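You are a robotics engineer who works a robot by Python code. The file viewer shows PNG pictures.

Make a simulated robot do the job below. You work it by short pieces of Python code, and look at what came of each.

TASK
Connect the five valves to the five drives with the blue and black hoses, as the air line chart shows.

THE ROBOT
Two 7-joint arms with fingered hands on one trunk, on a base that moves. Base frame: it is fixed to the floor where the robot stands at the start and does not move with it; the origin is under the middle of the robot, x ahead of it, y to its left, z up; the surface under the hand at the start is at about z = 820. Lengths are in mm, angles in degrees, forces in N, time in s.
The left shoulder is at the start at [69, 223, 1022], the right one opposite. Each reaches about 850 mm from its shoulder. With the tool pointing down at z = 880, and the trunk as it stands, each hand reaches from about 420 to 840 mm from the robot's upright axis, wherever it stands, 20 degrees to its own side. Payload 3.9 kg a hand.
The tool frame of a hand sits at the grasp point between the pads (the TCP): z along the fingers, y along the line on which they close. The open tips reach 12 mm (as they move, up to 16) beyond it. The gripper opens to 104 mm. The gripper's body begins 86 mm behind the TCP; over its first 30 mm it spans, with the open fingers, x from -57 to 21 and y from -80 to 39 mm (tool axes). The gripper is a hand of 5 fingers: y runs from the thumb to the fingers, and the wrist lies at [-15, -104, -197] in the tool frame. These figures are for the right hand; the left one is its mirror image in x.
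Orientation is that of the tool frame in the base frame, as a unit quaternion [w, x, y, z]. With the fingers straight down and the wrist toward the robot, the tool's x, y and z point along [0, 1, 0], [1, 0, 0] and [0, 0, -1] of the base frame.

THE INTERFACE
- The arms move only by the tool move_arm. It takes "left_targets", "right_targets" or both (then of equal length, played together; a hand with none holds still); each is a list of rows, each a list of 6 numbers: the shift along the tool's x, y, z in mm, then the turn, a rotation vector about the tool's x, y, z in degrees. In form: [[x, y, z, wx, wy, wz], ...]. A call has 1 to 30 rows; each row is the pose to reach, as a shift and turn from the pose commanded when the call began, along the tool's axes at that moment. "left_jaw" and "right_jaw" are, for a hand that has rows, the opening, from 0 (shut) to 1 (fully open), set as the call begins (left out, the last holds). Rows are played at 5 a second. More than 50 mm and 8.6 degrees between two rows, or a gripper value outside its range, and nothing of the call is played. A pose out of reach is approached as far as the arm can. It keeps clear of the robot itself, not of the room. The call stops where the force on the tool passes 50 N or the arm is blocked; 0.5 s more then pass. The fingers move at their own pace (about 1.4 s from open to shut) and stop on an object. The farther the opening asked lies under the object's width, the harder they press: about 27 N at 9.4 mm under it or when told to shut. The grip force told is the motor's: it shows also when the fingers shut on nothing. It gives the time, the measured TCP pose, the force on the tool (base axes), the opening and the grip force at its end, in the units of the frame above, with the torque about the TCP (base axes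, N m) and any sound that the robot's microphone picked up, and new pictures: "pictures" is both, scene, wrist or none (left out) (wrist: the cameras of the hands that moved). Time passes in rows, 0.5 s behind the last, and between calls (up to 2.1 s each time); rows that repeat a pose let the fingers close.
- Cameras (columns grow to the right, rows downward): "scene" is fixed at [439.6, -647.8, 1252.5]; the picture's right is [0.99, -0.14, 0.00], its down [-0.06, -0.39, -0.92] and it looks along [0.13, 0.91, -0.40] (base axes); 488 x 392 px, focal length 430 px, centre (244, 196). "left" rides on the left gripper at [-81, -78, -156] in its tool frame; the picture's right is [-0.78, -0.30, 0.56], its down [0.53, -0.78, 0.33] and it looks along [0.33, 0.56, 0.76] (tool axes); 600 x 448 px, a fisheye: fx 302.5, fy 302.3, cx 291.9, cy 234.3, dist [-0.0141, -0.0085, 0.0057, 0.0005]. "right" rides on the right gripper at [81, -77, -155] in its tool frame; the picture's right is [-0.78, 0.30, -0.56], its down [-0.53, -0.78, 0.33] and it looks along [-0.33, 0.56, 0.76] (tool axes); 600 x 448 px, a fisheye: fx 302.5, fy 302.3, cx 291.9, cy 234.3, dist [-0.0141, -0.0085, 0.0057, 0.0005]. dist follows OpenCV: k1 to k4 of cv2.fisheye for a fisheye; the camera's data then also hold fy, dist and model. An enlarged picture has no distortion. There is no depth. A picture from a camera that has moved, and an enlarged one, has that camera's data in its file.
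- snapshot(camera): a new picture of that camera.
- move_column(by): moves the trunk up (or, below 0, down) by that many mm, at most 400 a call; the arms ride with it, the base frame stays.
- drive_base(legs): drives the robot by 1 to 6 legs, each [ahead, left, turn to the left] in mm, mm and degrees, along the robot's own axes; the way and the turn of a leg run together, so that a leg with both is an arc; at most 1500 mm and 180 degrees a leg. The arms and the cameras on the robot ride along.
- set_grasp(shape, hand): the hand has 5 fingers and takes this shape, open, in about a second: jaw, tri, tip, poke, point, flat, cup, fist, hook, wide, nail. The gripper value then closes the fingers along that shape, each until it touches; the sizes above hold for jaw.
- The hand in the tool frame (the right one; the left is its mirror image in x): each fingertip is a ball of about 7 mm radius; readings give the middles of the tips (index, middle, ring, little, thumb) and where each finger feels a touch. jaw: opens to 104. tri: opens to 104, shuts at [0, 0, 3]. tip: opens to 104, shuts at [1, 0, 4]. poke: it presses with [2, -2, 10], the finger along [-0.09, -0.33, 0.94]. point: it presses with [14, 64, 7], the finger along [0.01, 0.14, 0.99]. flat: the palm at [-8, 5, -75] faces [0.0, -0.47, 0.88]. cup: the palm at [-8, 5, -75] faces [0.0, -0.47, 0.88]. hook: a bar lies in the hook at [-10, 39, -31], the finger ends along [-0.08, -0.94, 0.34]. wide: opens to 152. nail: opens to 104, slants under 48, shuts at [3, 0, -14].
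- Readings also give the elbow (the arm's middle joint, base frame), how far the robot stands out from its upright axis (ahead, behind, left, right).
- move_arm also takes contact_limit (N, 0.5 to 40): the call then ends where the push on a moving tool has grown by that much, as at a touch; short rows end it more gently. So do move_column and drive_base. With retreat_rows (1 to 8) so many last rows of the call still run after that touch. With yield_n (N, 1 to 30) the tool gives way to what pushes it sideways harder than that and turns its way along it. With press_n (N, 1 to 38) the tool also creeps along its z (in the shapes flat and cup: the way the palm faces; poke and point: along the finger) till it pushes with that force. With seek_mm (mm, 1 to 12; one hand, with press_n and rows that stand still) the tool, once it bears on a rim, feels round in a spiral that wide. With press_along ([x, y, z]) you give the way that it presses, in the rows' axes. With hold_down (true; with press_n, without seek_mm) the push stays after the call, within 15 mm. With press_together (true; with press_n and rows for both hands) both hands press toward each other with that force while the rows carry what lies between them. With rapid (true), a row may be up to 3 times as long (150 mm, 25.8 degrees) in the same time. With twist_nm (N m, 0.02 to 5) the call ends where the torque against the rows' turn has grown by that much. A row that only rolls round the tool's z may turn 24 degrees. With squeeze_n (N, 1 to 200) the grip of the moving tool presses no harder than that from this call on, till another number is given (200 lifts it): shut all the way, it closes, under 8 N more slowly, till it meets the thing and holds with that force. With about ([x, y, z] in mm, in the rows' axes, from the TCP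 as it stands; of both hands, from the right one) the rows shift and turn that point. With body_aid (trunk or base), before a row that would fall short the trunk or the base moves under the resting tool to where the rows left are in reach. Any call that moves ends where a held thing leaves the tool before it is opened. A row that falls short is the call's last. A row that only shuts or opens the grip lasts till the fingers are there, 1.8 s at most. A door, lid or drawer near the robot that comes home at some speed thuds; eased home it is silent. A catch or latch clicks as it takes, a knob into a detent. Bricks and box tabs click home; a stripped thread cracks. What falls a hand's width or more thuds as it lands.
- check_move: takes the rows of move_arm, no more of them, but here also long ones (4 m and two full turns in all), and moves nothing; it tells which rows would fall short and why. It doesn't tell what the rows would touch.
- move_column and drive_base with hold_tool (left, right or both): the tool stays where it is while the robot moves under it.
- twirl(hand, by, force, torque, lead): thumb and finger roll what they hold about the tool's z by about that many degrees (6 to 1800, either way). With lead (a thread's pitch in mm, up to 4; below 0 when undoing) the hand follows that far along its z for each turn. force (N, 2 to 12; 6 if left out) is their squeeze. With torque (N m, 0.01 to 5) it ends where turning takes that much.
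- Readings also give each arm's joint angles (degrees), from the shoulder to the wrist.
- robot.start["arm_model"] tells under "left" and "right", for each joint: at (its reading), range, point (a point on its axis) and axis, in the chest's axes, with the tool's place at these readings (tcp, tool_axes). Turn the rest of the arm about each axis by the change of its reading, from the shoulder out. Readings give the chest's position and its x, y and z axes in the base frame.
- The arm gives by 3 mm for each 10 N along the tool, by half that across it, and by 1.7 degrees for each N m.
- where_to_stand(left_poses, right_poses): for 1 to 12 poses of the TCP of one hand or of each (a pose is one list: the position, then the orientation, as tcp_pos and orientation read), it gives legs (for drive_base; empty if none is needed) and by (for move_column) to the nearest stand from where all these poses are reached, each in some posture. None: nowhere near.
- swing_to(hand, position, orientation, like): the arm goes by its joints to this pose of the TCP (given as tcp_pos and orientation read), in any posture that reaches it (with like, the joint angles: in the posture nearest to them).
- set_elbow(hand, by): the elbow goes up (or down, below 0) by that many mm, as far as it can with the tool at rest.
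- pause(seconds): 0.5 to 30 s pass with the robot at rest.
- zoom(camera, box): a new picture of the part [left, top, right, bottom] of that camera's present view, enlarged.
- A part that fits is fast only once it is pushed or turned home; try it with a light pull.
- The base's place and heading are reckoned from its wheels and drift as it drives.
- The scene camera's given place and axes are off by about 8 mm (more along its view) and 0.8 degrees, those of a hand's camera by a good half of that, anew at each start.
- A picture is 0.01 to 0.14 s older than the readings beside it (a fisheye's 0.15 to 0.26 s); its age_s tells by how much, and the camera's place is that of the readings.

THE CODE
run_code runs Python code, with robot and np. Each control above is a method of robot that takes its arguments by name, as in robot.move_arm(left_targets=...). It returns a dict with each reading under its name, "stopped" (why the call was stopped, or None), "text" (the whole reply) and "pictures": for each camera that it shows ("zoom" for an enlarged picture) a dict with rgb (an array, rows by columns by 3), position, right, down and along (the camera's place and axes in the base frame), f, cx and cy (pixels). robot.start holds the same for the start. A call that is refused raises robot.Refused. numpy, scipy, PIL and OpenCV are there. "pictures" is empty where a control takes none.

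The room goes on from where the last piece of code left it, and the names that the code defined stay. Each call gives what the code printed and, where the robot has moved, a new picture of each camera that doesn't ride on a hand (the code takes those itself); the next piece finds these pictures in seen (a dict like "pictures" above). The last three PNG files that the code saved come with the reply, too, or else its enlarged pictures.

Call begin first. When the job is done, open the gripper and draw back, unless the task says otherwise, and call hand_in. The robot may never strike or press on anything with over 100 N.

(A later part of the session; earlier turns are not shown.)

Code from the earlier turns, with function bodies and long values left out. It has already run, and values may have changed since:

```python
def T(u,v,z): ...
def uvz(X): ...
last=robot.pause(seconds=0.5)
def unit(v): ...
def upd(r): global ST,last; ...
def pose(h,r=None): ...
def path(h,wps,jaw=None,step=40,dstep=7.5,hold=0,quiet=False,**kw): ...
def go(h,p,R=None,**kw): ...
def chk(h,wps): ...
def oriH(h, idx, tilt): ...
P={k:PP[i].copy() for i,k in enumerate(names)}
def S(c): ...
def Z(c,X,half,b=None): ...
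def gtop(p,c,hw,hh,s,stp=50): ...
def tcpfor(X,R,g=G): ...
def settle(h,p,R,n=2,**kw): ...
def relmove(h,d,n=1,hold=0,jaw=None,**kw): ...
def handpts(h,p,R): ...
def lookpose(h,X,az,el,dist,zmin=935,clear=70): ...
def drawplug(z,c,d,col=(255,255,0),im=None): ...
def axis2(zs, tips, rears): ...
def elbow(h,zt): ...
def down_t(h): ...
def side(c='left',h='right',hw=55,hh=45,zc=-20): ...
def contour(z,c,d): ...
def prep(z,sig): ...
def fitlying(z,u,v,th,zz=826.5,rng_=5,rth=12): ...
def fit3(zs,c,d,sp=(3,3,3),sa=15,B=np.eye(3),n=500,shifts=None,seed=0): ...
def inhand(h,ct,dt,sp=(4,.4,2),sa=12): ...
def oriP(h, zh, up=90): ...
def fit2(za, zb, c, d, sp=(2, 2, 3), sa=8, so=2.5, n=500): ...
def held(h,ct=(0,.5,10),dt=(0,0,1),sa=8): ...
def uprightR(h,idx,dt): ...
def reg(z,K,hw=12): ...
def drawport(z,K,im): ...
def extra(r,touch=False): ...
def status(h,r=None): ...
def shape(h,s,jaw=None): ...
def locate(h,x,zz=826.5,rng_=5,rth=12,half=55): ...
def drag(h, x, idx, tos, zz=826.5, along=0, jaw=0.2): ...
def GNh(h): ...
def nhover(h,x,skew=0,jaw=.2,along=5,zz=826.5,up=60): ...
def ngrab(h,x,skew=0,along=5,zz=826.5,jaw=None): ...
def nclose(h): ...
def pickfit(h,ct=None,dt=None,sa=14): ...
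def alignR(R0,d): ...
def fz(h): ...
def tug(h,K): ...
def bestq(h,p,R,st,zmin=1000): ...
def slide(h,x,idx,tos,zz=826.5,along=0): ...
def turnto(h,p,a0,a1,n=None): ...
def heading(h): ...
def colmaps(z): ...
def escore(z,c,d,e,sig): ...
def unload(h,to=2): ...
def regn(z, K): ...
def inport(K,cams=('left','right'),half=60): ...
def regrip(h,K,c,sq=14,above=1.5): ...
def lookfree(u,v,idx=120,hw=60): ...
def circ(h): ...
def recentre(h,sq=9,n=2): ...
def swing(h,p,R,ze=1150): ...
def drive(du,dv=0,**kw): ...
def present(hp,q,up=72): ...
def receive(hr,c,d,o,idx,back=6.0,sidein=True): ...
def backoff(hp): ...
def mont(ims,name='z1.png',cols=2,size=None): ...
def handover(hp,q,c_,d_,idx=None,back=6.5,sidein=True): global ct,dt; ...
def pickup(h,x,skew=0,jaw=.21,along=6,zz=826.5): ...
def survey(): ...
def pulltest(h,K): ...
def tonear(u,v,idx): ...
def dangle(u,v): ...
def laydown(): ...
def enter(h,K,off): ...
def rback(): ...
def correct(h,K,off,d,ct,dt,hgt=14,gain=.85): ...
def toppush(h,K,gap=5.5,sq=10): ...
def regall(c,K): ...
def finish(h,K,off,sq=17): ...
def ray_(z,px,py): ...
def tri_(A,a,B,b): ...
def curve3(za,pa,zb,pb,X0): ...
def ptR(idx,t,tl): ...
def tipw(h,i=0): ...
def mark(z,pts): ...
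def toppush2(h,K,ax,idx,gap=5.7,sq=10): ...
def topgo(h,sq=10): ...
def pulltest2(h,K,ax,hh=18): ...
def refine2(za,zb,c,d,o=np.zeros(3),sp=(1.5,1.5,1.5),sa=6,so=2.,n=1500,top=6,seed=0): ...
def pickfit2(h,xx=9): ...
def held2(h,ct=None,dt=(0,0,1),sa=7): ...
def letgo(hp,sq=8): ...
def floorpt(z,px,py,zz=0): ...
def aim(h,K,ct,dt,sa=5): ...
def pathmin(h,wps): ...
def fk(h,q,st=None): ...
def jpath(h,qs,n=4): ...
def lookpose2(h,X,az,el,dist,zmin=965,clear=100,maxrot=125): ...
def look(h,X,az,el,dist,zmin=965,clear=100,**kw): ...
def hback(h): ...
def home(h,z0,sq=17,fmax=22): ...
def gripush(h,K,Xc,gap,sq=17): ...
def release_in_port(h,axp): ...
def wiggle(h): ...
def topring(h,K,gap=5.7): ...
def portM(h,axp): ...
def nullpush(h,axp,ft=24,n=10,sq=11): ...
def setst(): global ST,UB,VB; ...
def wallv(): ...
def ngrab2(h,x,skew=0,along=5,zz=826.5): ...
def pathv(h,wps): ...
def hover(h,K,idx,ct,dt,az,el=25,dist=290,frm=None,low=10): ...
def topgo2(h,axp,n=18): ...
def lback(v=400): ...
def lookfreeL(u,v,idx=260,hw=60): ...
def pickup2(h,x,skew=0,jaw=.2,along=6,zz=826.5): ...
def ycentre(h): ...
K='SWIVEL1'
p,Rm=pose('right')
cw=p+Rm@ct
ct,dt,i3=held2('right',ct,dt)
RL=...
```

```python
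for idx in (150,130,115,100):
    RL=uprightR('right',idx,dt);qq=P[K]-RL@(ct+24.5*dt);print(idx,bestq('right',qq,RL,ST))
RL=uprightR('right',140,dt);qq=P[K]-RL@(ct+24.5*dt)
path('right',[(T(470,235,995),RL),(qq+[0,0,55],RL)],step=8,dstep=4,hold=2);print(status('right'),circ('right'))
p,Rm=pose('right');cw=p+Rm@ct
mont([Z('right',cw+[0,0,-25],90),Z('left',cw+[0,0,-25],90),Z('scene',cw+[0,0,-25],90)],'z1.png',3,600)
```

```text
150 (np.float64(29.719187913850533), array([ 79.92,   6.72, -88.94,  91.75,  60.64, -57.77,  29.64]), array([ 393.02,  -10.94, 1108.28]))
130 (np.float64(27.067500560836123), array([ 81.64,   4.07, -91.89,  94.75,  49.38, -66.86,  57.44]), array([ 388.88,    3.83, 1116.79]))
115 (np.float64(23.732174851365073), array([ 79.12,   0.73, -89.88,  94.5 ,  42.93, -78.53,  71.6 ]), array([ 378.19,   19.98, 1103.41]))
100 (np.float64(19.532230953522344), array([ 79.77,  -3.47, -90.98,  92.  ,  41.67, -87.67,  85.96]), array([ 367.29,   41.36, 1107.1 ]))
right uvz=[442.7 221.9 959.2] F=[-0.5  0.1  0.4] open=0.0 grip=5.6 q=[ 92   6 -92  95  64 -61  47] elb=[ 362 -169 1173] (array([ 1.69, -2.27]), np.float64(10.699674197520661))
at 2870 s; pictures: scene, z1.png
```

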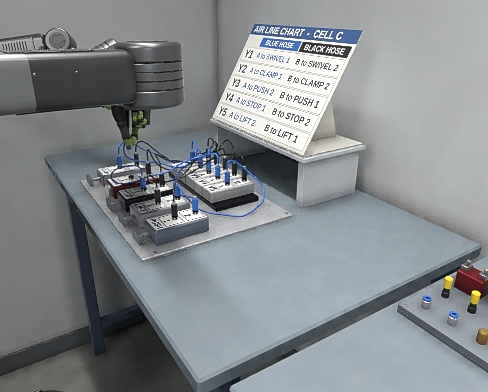

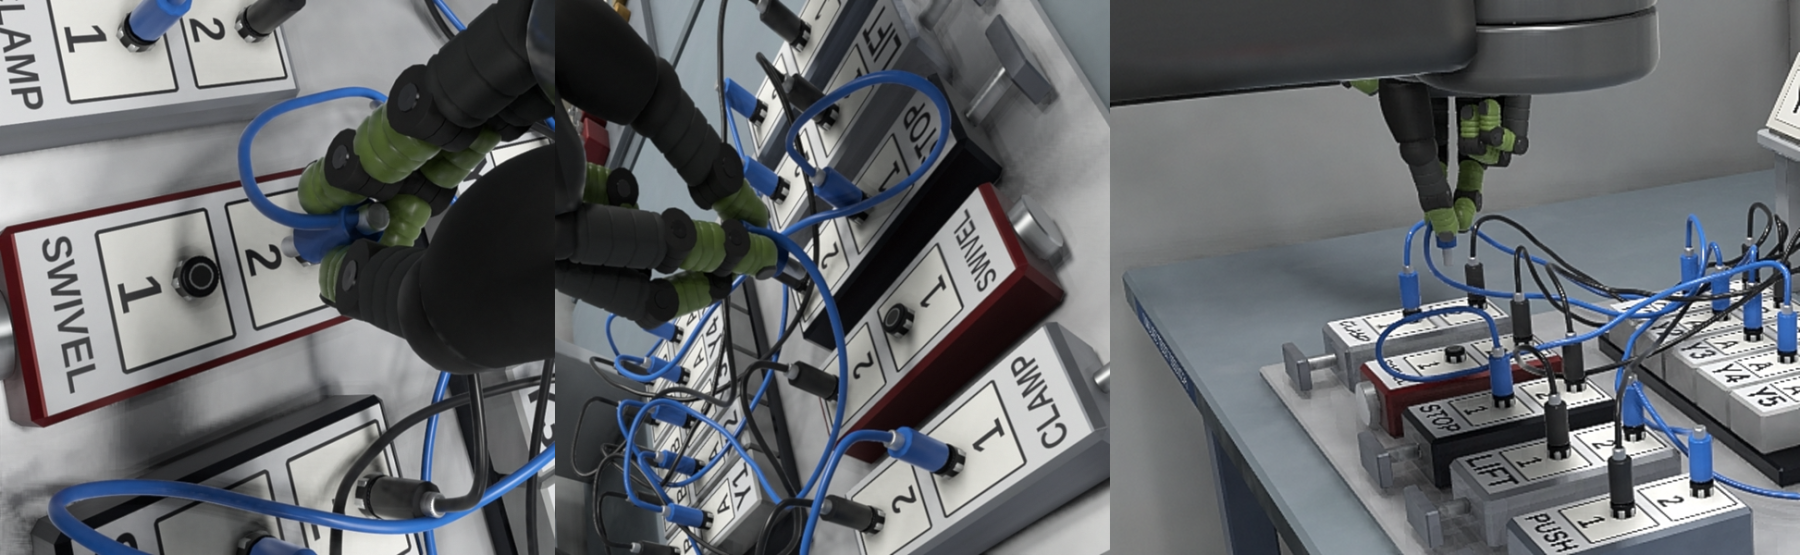

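```python
go('right',qq+[0,0,17],RL,step=6,contact_limit=4,hold=1);print(status('right'),circ('right'))
look('left',P[K]+[0,0,10],120,30,300,clear=105,zmin=965);print('wall',wallv())
off,d,ct,dt,ims=aim('right',K,ct,dt,sa=6)
mont(ims,'z1.png',2,600)
```

```text
right uvz=[437.4 223.6 922. ] F=[-0.5  0.2 -0.3] open=0.0 grip=6.0 q=[ 88   6 -95  95  59 -59  48] elb=[ 359 -167 1148] (array([ 1.69, -2.27]), np.float64(10.699674197520661))
left uvz=[ 490.8  398.4 1001.7] F=[-0.2  0.2  0.3] open=27.4 grip=0.1 q=[  -9   81   -1  109  164  -23 -111] elb=[  46  617 1127]
wall 685.3054936377519
aim tip off [-1.58  3.2  17.88] own [-1.84  3.19 17.88] tilt [-2.47  2.82] port [-2.81 -0.7 ] [-1.98 -0.38] sc 0.95 0.69 0.29 0.33
at 2874 s; pictures: scene, z1.png
```

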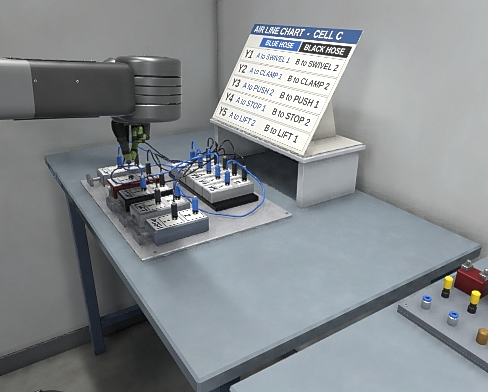

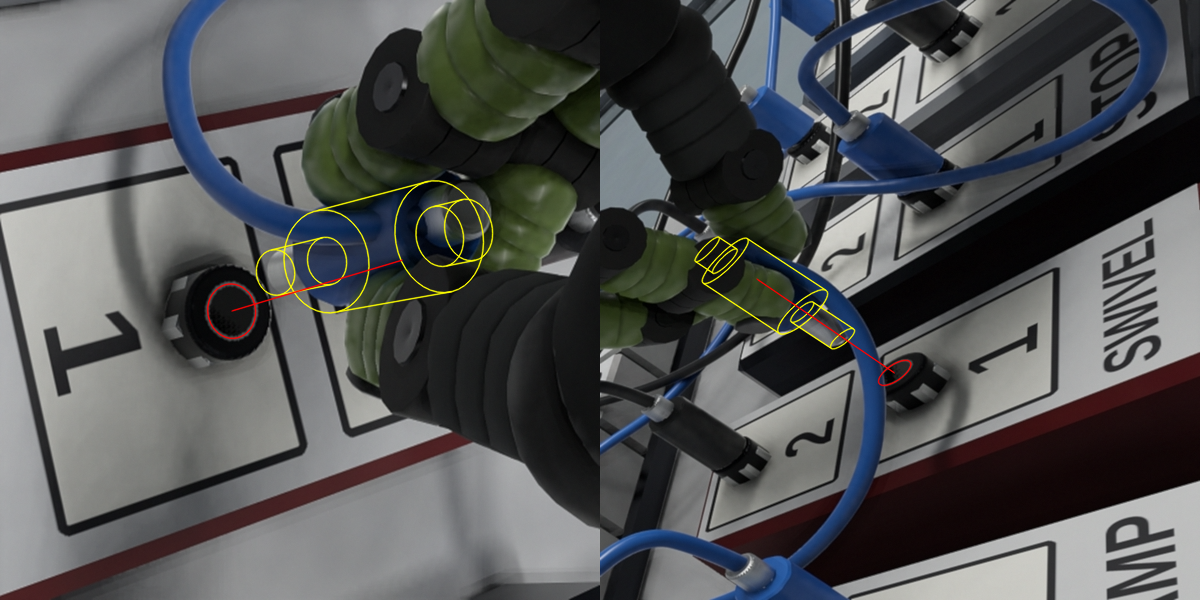

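```python
relmove('right',-off+[0,0,12],3,hold=2)
off,d,ct,dt,ims=aim('right',K,ct,dt,sa=6)
p,Rm=pose('right');cw=p+Rm@ct
ra=Z('right',cw+5*d,32);rb=Z('left',cw+12*d,32)
mont(ims+[ra,rb],'z1.png',2,600);print(ct,dt,last['right_fingertips'])
```

```text
aim tip off [ 1.17 -1.3  11.6 ] own [ 1.18 -1.3  11.6 ] tilt [-1.27  1.31] port [-0.92 -0.07] [-1.17  0.29] sc 0.93 0.48 0.29 0.34
[ 1.57 -1.    9.08] [0.04 0.02 1.  ] [[9.8, 4.7, 5.2], [-8.4, 1.3, 2.1], [-25.0, -4.4, -65.3], [-37.0, -4.9, -70.3], [-3.9, -11.4, 3.9]]
at 2875 s; pictures: scene, z1.png
```

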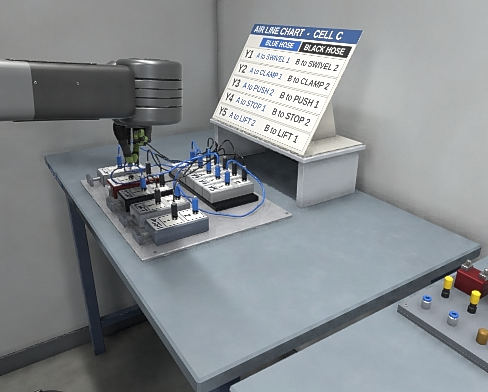

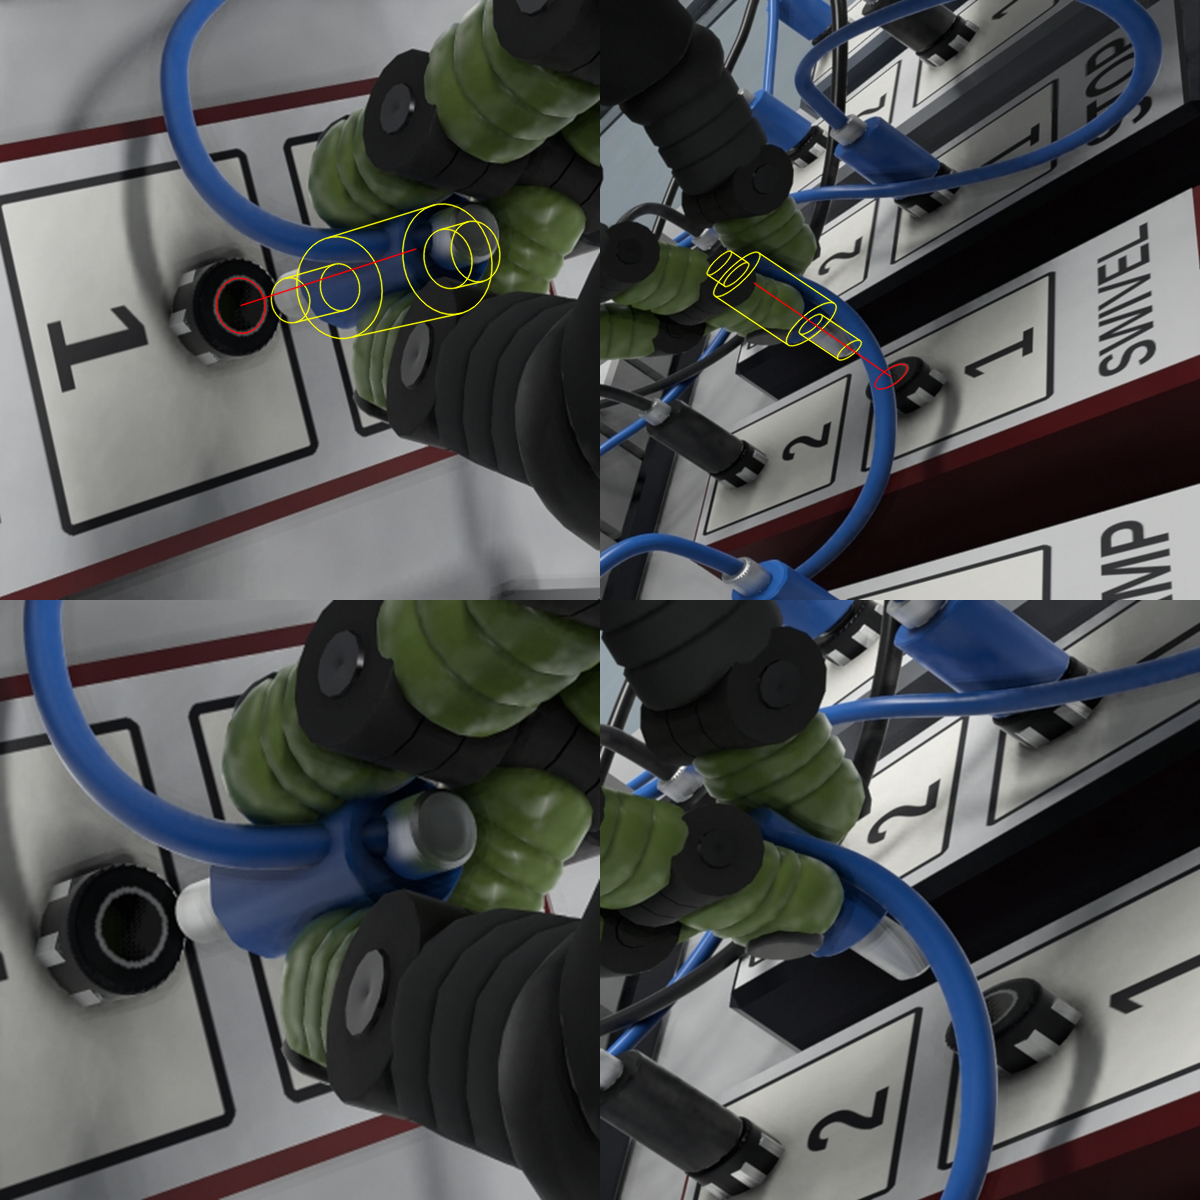

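```python
p,Rm=pose('right')
za,oa,s1=regall('right',K);zb,ob,s2=regall('left',K)
best=None
for c0,d0 in (((1.3,1.0,9.5),(.03,-.06,1)),((.5,1.,10.5),(.06,-.07,1)),((0,0,8),(.08,-.05,1))):
    r=refine2(za,zb,p+Rm@np.array(c0)-oa,Rm@unit(np.array(d0)),sp=(.8,.8,1.5),sa=2.5,so=1.2,n=800)
    print(Rm.T@(r[0]+oa-p),Rm.T@r[1],uvz(r[0]+24.5*r[1]-P[K]),np.degrees(uvz(r[1])[:2]),r[3:])
    if best is None or r[3]+r[4]>best[3]+best[4]: best=r
mont([drawport(za,K,drawplug(za,best[0],best[1])),drawport(zb,K,drawplug(zb,best[0]+best[2],best[1]))],'z1.png',2,800)
```

```text
[2.17 0.44 9.23] [ 0.01 -0.01  1.  ] [ 1.7  -0.81 11.41] [-1.16 -0.99] (0.3369081104129987, 0.324662631445836)
[0.23 0.62 9.25] [ 0.1  -0.05  0.99] [ 1.   -1.19 11.56] [-6.53  0.71] (0.31737467314899426, 0.2680895792707743)
[ 1.01 -0.06  7.89] [ 0.11 -0.04  0.99] [ 0.09 -0.9  12.91] [-6.26  1.37] (0.321066239006096, 0.30056155828291325)
at 2875 s; pictures: z1.png
```

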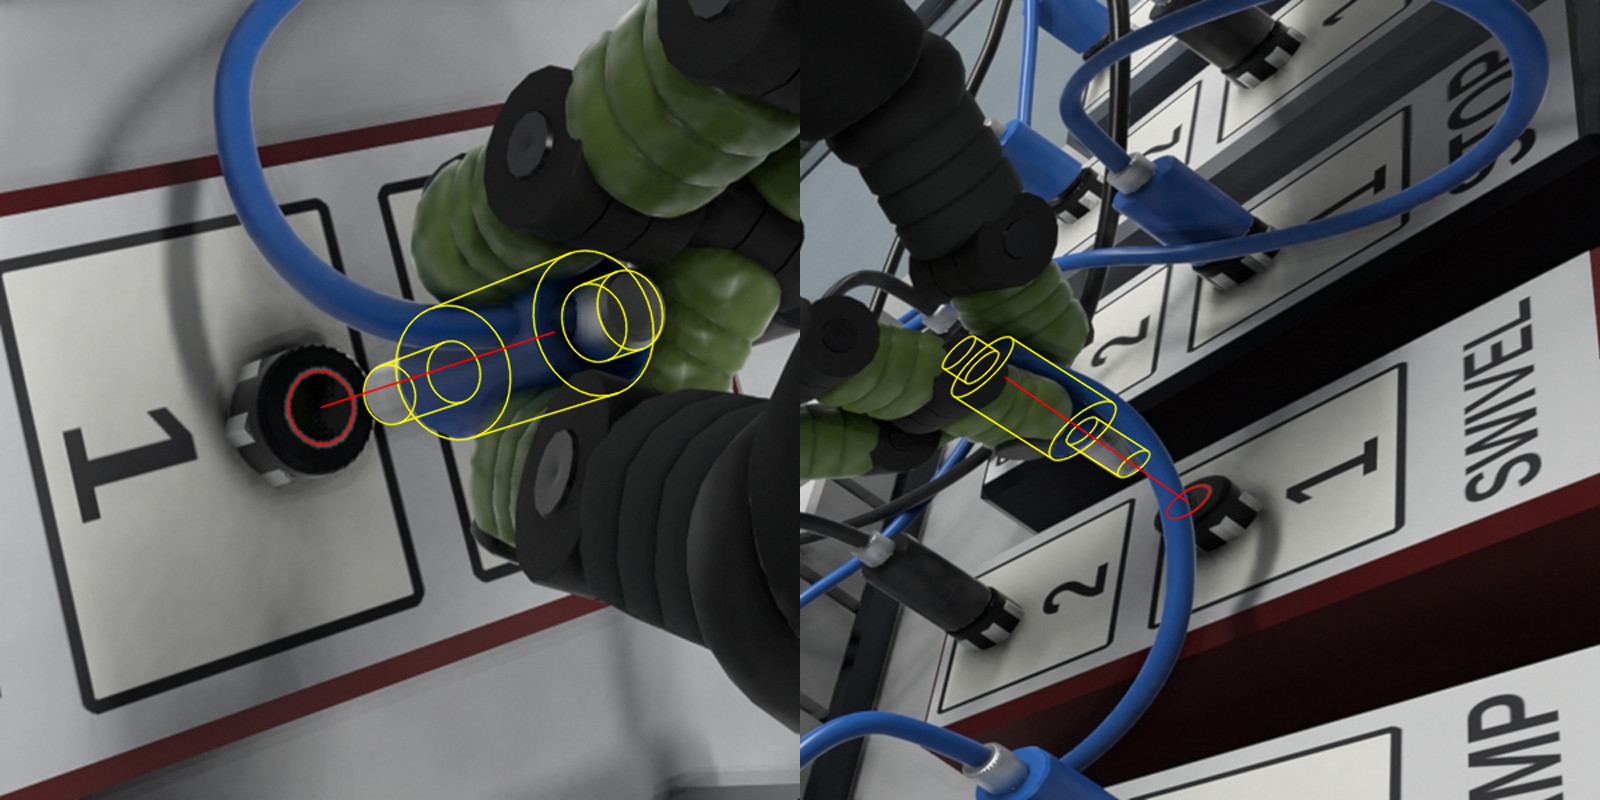

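```python
ct=np.array([1.6,.4,9.3]);dt=unit(np.array([.035,-.025,1]))
relmove('right',-T(1.2,-1.0,11.5)+[0,0,3],4,hold=2,contact_limit=4)
off,d,ct2,dt2,ims=aim('right',K,ct,dt,sa=3)
mont(ims+[Z('right',P[K]+[0,0,8],28),Z('left',P[K]+[0,0,8],28)],'z1.png',2,600);print(status('right'))
```

```text
aim tip off [-5.42 -0.86  3.74] own [-5.27 -0.85  3.74] tilt [-5.1 -6.2] port None [-1.    0.14] sc 0.34 0.57 0.38 0.29
right uvz=[436.9 221.7 907.7] F=[ 0.1  0.5 -0.2] open=0.0 grip=5.7 q=[ 86   6 -96  95  57 -58  48] elb=[ 358 -167 1141]
at 2876 s; pictures: scene, z1.png
```

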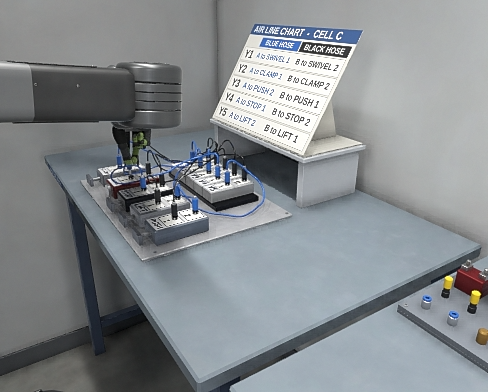

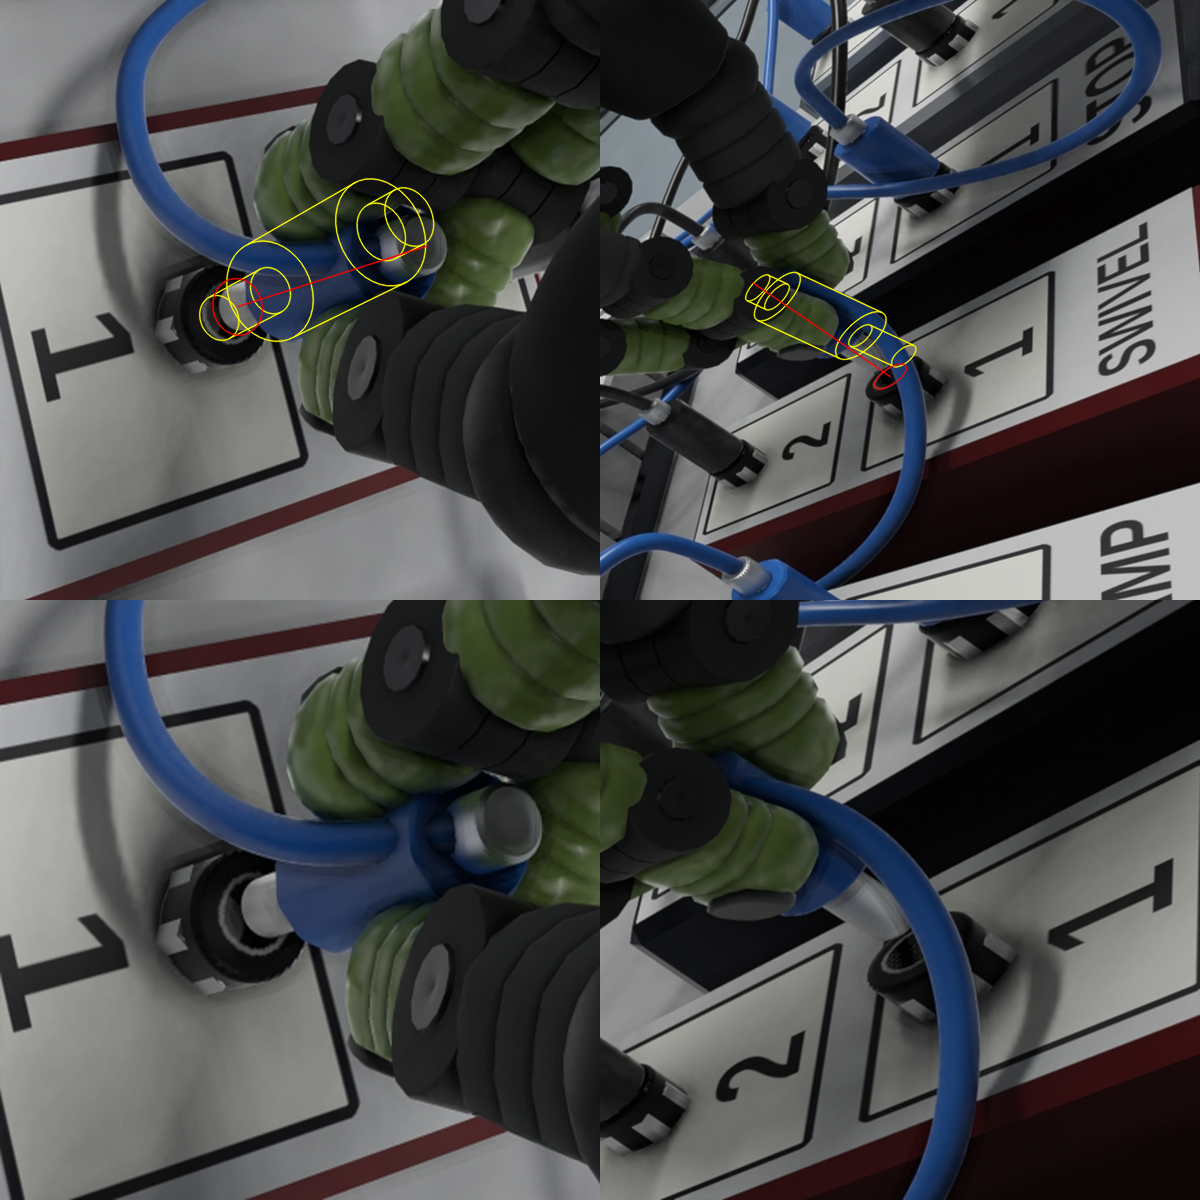

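```python
z0,dep=enter('right',K,T(0,0.2,3))
mont([Z('right',P[K]+[0,0,12],35),Z('left',P[K]+[0,0,12],35)],'z1.png',2,600);print(status('right'))
```

```text
enter 1.4:0.3 4.2:0.6 4.3:2.4 6.9:4.7 9.2:4.4 [ 0.2 -0.5  4.4] [ 0.5 -0.6]
right uvz=[436.7 221.1 895.5] F=[ 0.2 -0.5  4.4] open=0.0 grip=11.3 q=[ 84   6 -96  94  55 -57  48] elb=[ 359 -167 1133]
at 2882 s; pictures: scene, z1.png
```

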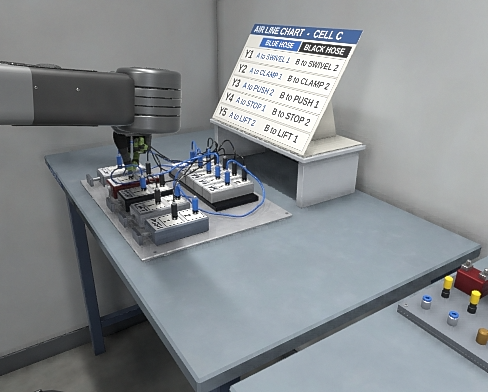

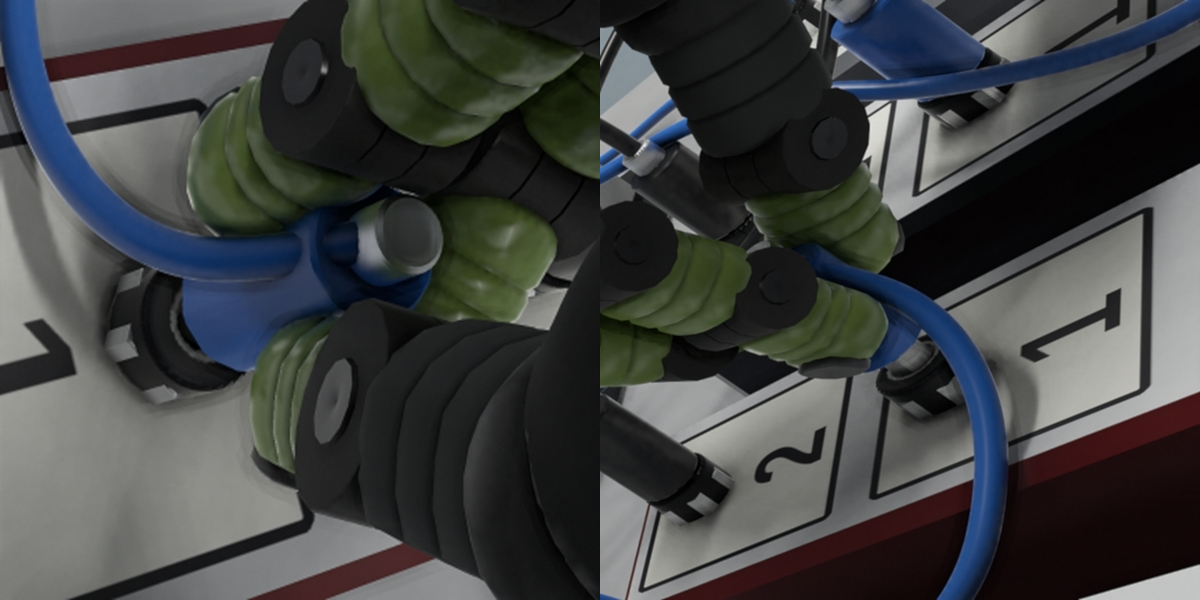

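```python
axp=topring('right',K);print(None if axp is None else uvz(axp))
mont([Z('right',P[K]+[0,0,18],45),Z('left',P[K]+[0,0,18],45)],'z1.png',2,600);print(status('right'))
```

```text
unloaded [-0.24 -0.03  1.2 ] 0.0
right uvz=[437.5 221.4 908.6] F=[-0.  -0.1  0. ] open=0.1 gr right_touch: [[4.4, 2.3, 3.7], [-3.8, 5.6, 11.7], -, -, [1.1, -2.0, 3.6]] [[9.4, 5.0, 3.1], [-7.5, 7.5, 3.8], [0.2, -7.6, 3.7]] [0.3 2. ] 9.6
right uvz=[439.4 224.6 909.1] F=[-0.3 -0.4  0.7] open=0.3 gr right_touch: [[3.7, 1.8, 3.6], [-3.5, 3.1, 10.7], -, -, [1.6, -5.3, 5.6]] [[8.2, 3.0, 4.3], [-7.5, 5.7, 4.2], [0.1, -10.3, 3.1]] [-0.5 -0.8] 9.5
[439.27 223.62 906.1 ]
right uvz=[439.4 224.6 909.1] F=[-0.3 -0.4  0.7] open=0.3 grip=3.7 q=[ 86   6 -96  95  56 -57  49] elb=[ 360 -169 1140]
at 2895 s; pictures: scene, z1.png
```

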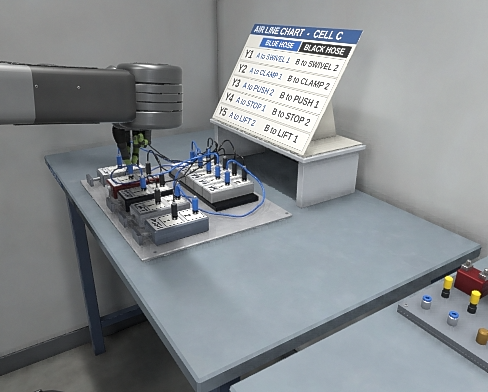

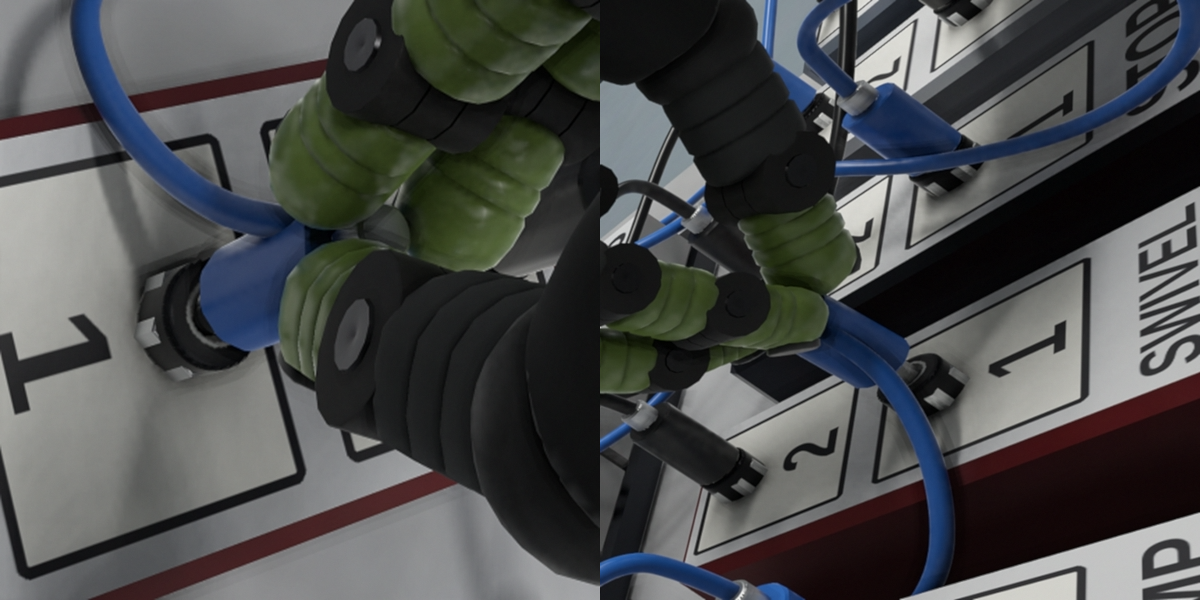

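```python
ok=topgo2('right',axp);print(ok,status('right'))
mont([Z('right',P[K]+[0,0,18],45),Z('left',P[K]+[0,0,18],45)],'z1.png',2,600)
```

```text
>> heard: snap
0.1:5(0.05) 0.4:7(0.02) 1.7:13(0.05) 1.9:15(0.02) 2.2:16(0.06) 3.0:18(0.07) 2.9:19(0.04) 4.2:21(0.06) 8.3:17(0.06)
True right uvz=[438.3 224.5 900.8] F=[-2.3 -3.  16.9] open=1.2 grip=5.0 q=[ 85   6 -96  95  55 -56  49] elb=[ 355 -170 1133]
at 2905 s; pictures: scene, z1.png
```

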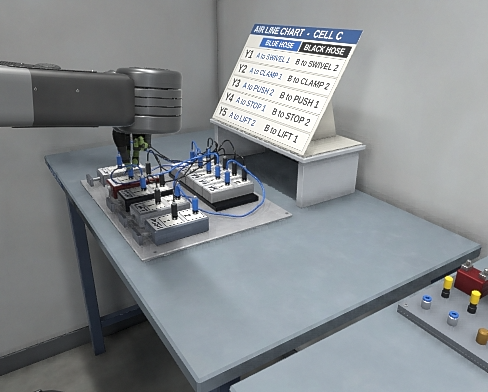

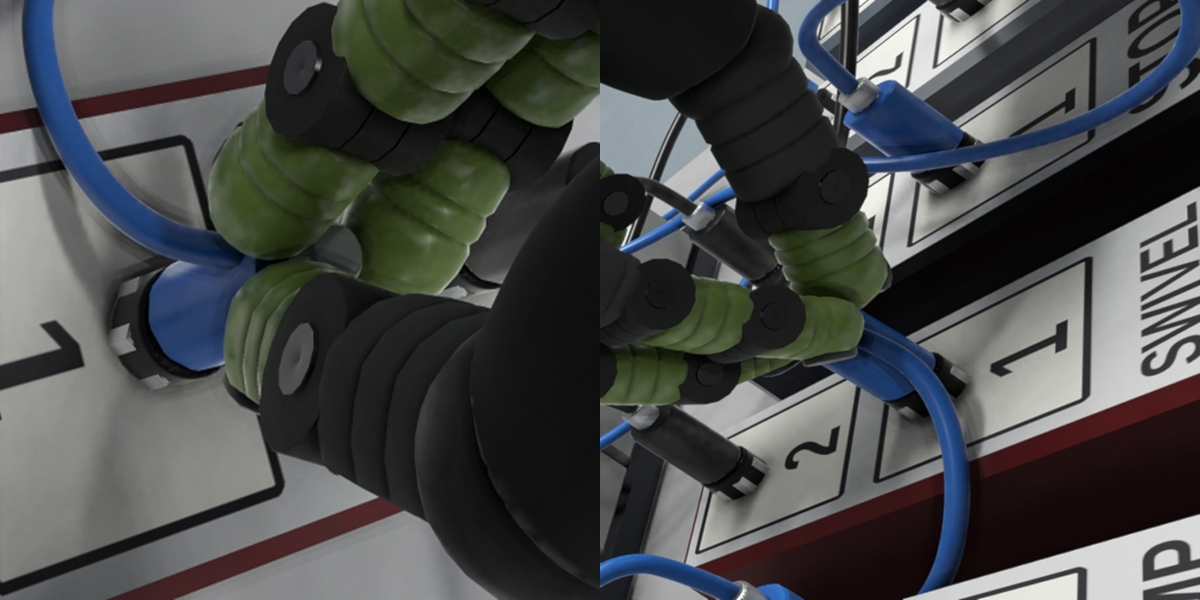

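```python
unload('right',1);relmove('right',T(0,0,2),1,hold=3,jaw=.22)
relmove('right',T(0,0,45),6,contact_limit=5,hold=5);print(status('right'))
mont([Z('right',P[K]+[0,0,18],60),Z('left',P[K]+[0,0,18],60)],'z1.png',2,600)
```

```text
unloaded [0.04 0.16 0.53] 0.0
right uvz=[437.4 222.4 949.6] F=[-0.1  0.1  0.2] open=23.5 grip=0.0 q=[ 89   7 -93  97  60 -60  48] elb=[ 357 -173 1164]
at 2913 s; pictures: scene, z1.png
```

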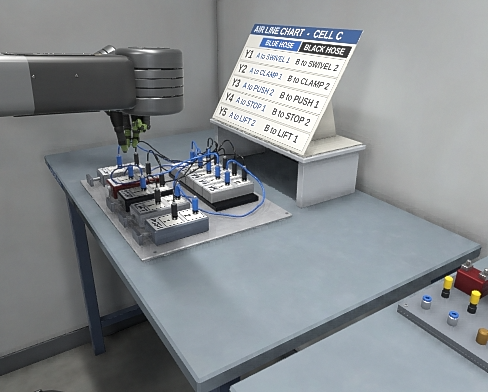

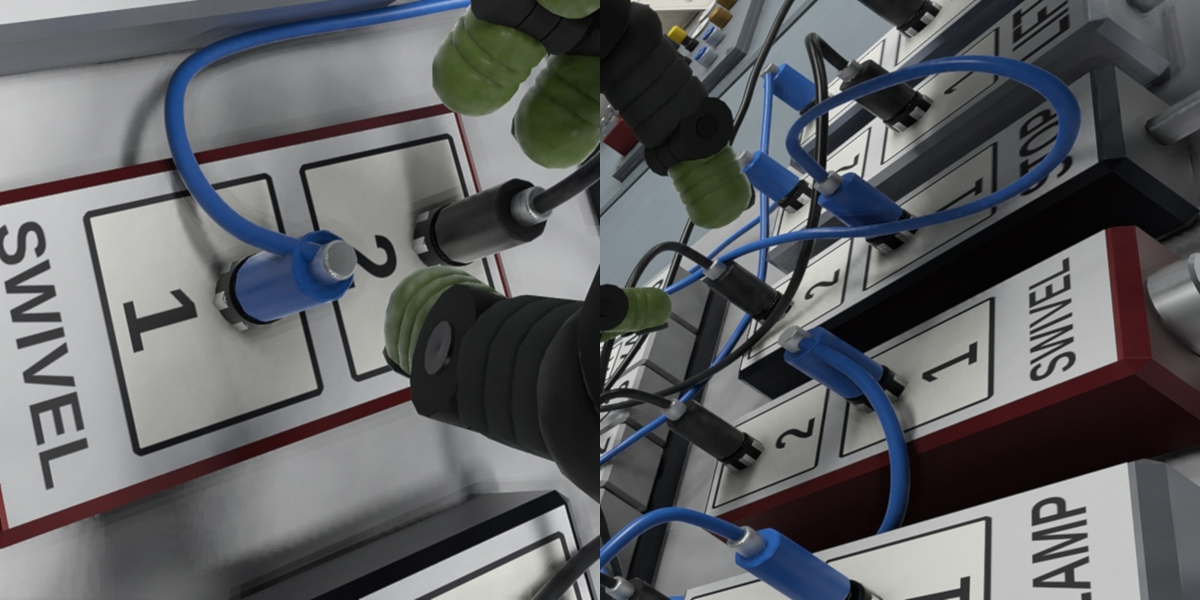

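```python
za=Z('right',P[K]+[0,0,18],60);zb=Z('left',P[K]+[0,0,18],60)
za1,oa,s1=regall('right','SWIVEL1') if False else (None,None,None)
pr=[(318,250),(290,245),(250,235),(215,210),(190,175),(177,130),(176,95),(195,62),(240,42),(300,28)]
pl=[(200,345),(230,348),(260,372),(283,405),(297,445),(300,485),(292,520),(280,545)]
print(curve3(za,pr[:7],zb,pl,P[K]))
print(uvz(P[K]))
a=Z('right',P[K]+T(20,40,0),110);b=Z('left',P[K]+T(20,40,0),110)
mont([a,b],'z1.png',2,800)
```

```text
[[ -1.7   3.9  23.2   0. ]
 [ 37.8  10.7 -63.5   0. ]
 [ 17.6  14.  -42.    0. ]
 [ -1.4  18.8 -15.6   0.4]
 [ -7.4  26.2  -9.9   1.9]
 [-11.   34.5  -2.7   0.4]
 [-21.3  36.3  23.4   0. ]]
[438.12 221.54 870.25]
at 2913 s; pictures: z1.png
```

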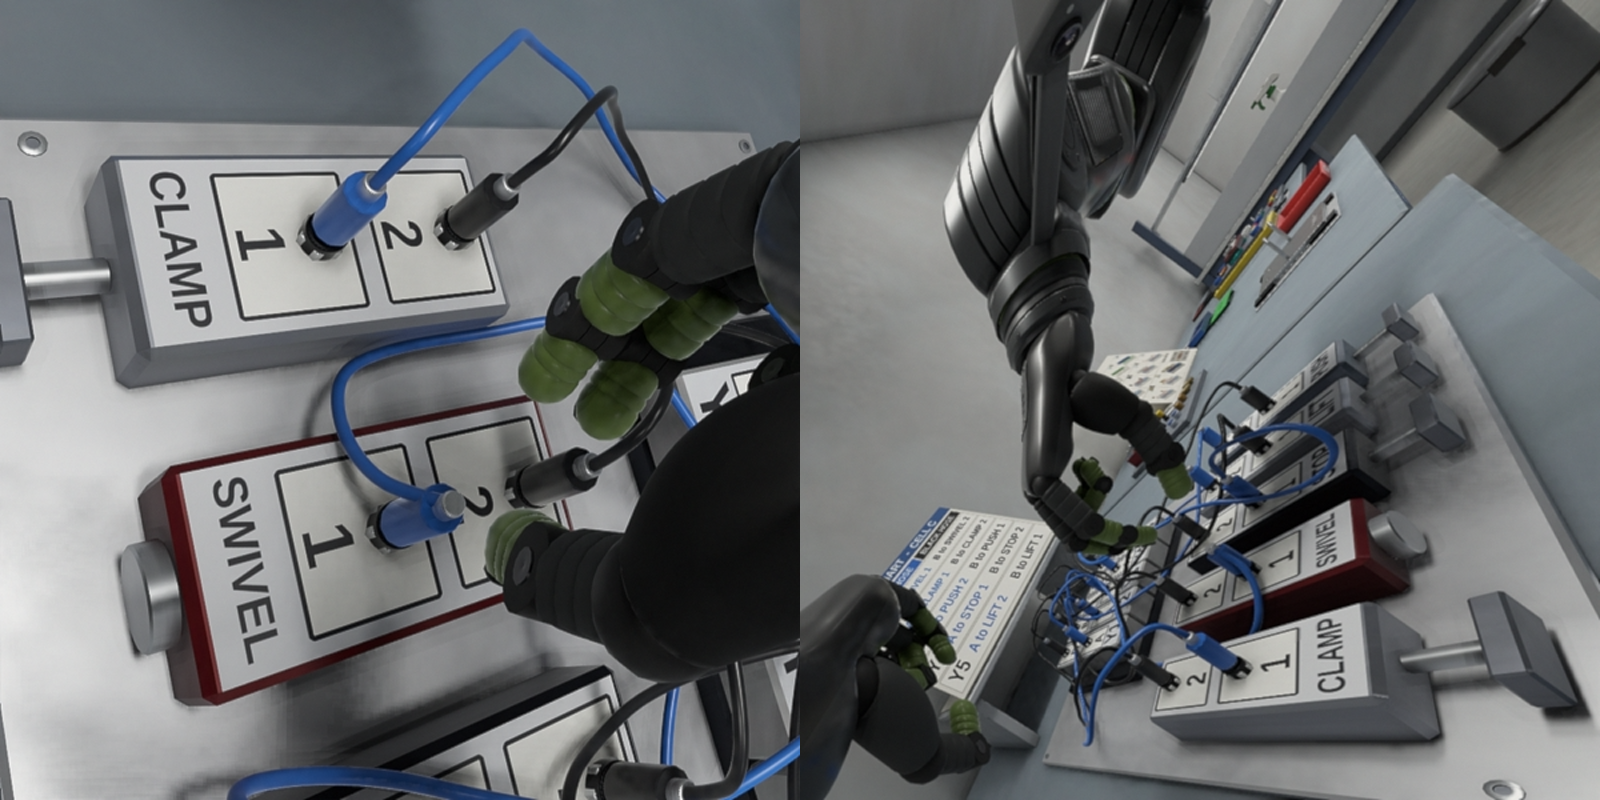

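```python
Xh=P[K]+T(0,28,5)
z1=Z('right',Xh,65)
p1,R1=pose('right')
go('right',T(490,250,985),oriH('right',150,0),step=12,hold=2);print(status('right'))
z2=Z('right',Xh,65)
print(uvz(z1['position']),uvz(z2['position']))
mont([z1,z2],'z1.png',2,600)
```

```text
right uvz=[490.2 249.7 986. ] F=[ 0.1 -0.  -0. ] open=23.5 grip=0.1 q=[ 91   1 -88  78  77 -57  20] elb=[ 361 -141 1175]
[ 317.97  215.47 1113.41] [ 374.34  220.05 1150.35]
at 2915 s; pictures: scene, z1.png
```

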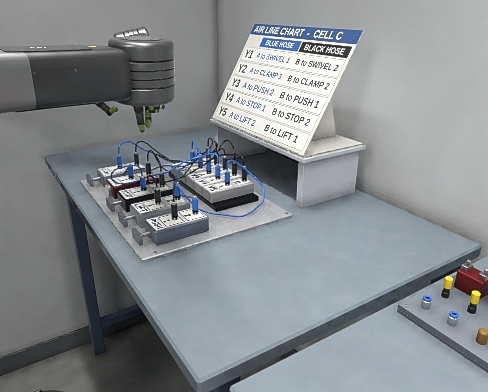

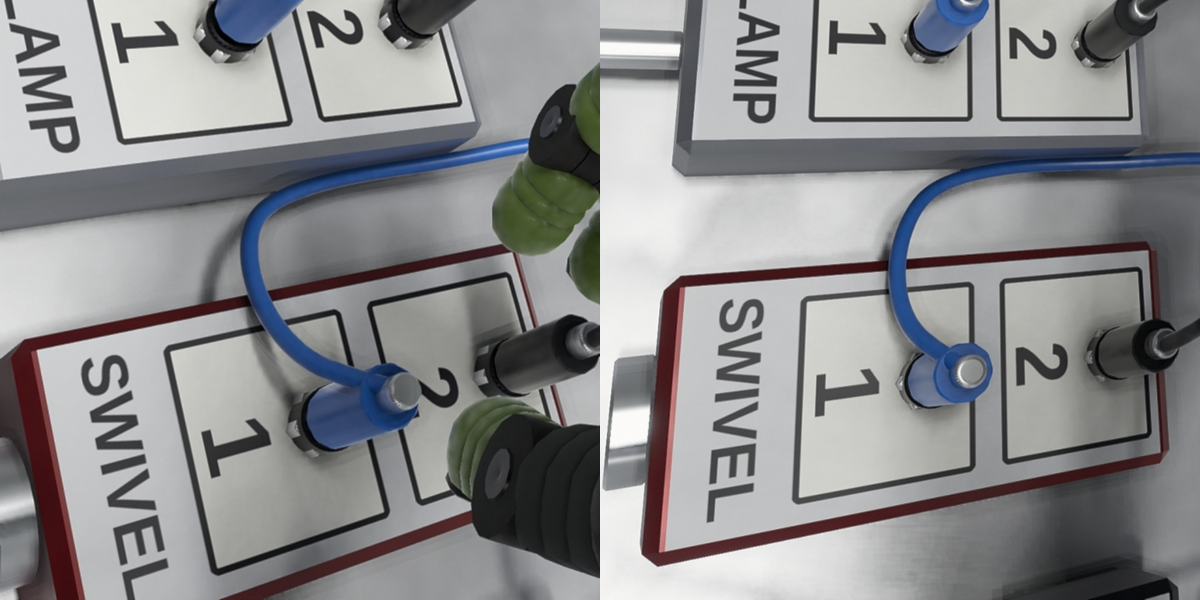

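```python
pa=[(403,391),(345,373),(310,358),(278,330),(256,290),(250,250),(255,220),(275,200),(320,182)]
pb=[(372,372),(345,357),(325,343),(308,320),(298,285),(298,250),(310,215),(330,190),(365,172),(420,163),(480,160)]
print(curve3(z1,pa,z2,pb,P[K]))
```

```text
[[ -3.3   1.   32.2   0. ]
 [ -9.5   7.4  23.5   0. ]
 [-10.6  12.5  13.    0.1]
 [-11.   20.4   2.4   0.1]
 [-10.2  30.4  -5.2   0.1]
 [ -6.4  40.2 -11.9   0.1]
 [ -0.1  48.2 -19.8   0. ]
 [  8.7  53.4 -25.9   0. ]
 [ 17.8  54.5 -19.2   0. ]]
at 2915 s; pictures: none, as the robot has not moved
```

```python
r=upd(robot.set_grasp(shape='tip',hand='right'))
relmove('right',[0,0,0],1,hold=7,jaw=.15);print(last['right_fingertips'],status('right'))
Rn=oriH('right',105,0);Xh=P[K]+T(-7.6,19,2.5)
f=np.array(last['right_fingertips']);mid=(f[0]+f[4])/2;print(mid)
qh=Xh-Rn@np.array([1,0,4.])
print(chk('right',[(qh+[0,0,80],Rn),(qh,Rn)])[:100])
path('right',[(qh+[0,0,85],Rn),(qh+[0,0,38],Rn)],step=12,dstep=5,hold=2);print(status('right'))
mont([Z('right',Xh+[0,0,15],55),Z('left',Xh+[0,0,15],55)],'z1.png',2,600)
```

```text
[[0.5, 14.0, 3.9], [-9.1, -3.9, -47.0], [-24.9, -6.6, -56.5], [-36.2, -8.4, -62.2], [0.1, -15.3, 2.5]] right uvz=[489.4 249.9 985.5] F=[-0.1  0.   0.1] open=11.9 grip=0.1 q=[ 91   1 -88  78  77 -56  20] elb=[ 359 -143 1173]
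[ 0.3  -0.65  3.2 ]
every row is in reach
right fingertips at the last pose, as now bent (base frame): [[306.0, 406.0, 8
right uvz=[432.8 239.8 913.4] F=[-0.2  0.5 -0.1] open=11.9 grip=0.0 q=[ 84  -5 -94  92  44 -83  86] elb=[ 353 -105 1130]
at 2923 s; pictures: scene, z1.png
```

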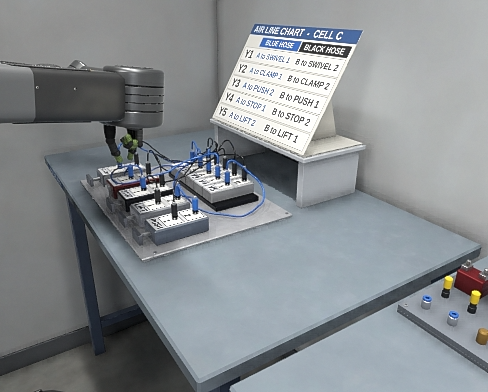

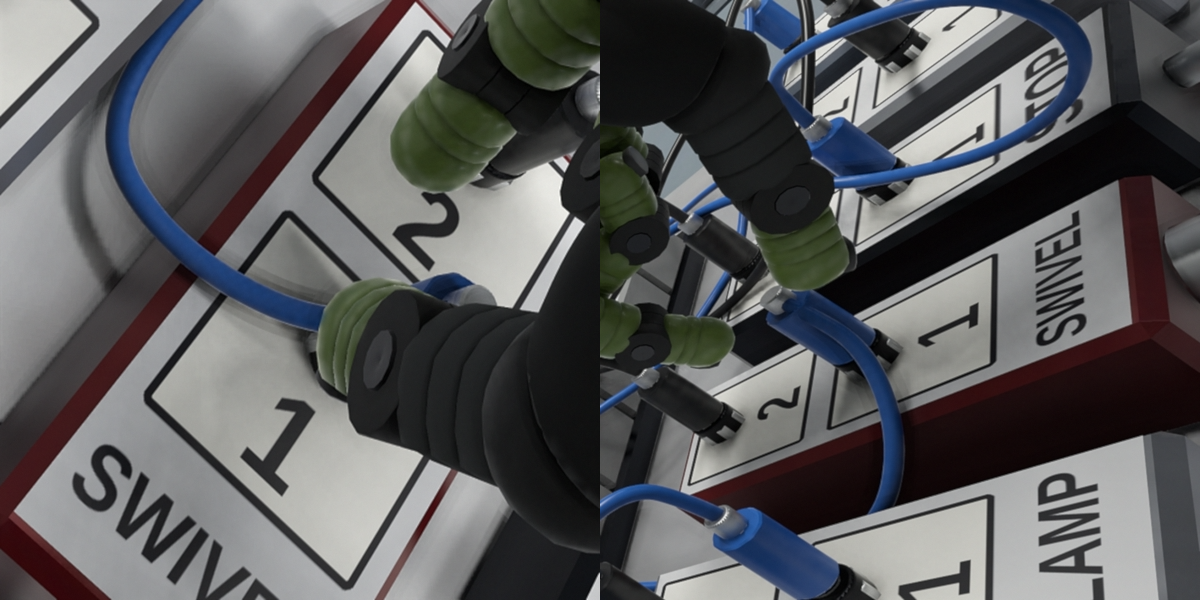

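```python
go('right',qh+[0,0,20],Rn,step=4,contact_limit=2.5,hold=1)
settle('right',qh+[0,0,12],Rn,step=3,n=1)
go('right',qh,Rn,step=3,contact_limit=2.5,hold=2);print(status('right'),uvz(qh),extra(last,True))
mont([Z('right',Xh+[0,0,8],45),Z('left',Xh+[0,0,8],45)],'z1.png',2,600)
```

```text
right uvz=[430.3 239.2 876.4] F=[ 0.2 -0.2 -0. ] open=11.9 grip=0.0 q=[ 75  -5 -92  91  36 -84  84] elb=[ 342 -105 1083] [430.78 239.58 876.75]
at 2927 s; pictures: scene, z1.png
```

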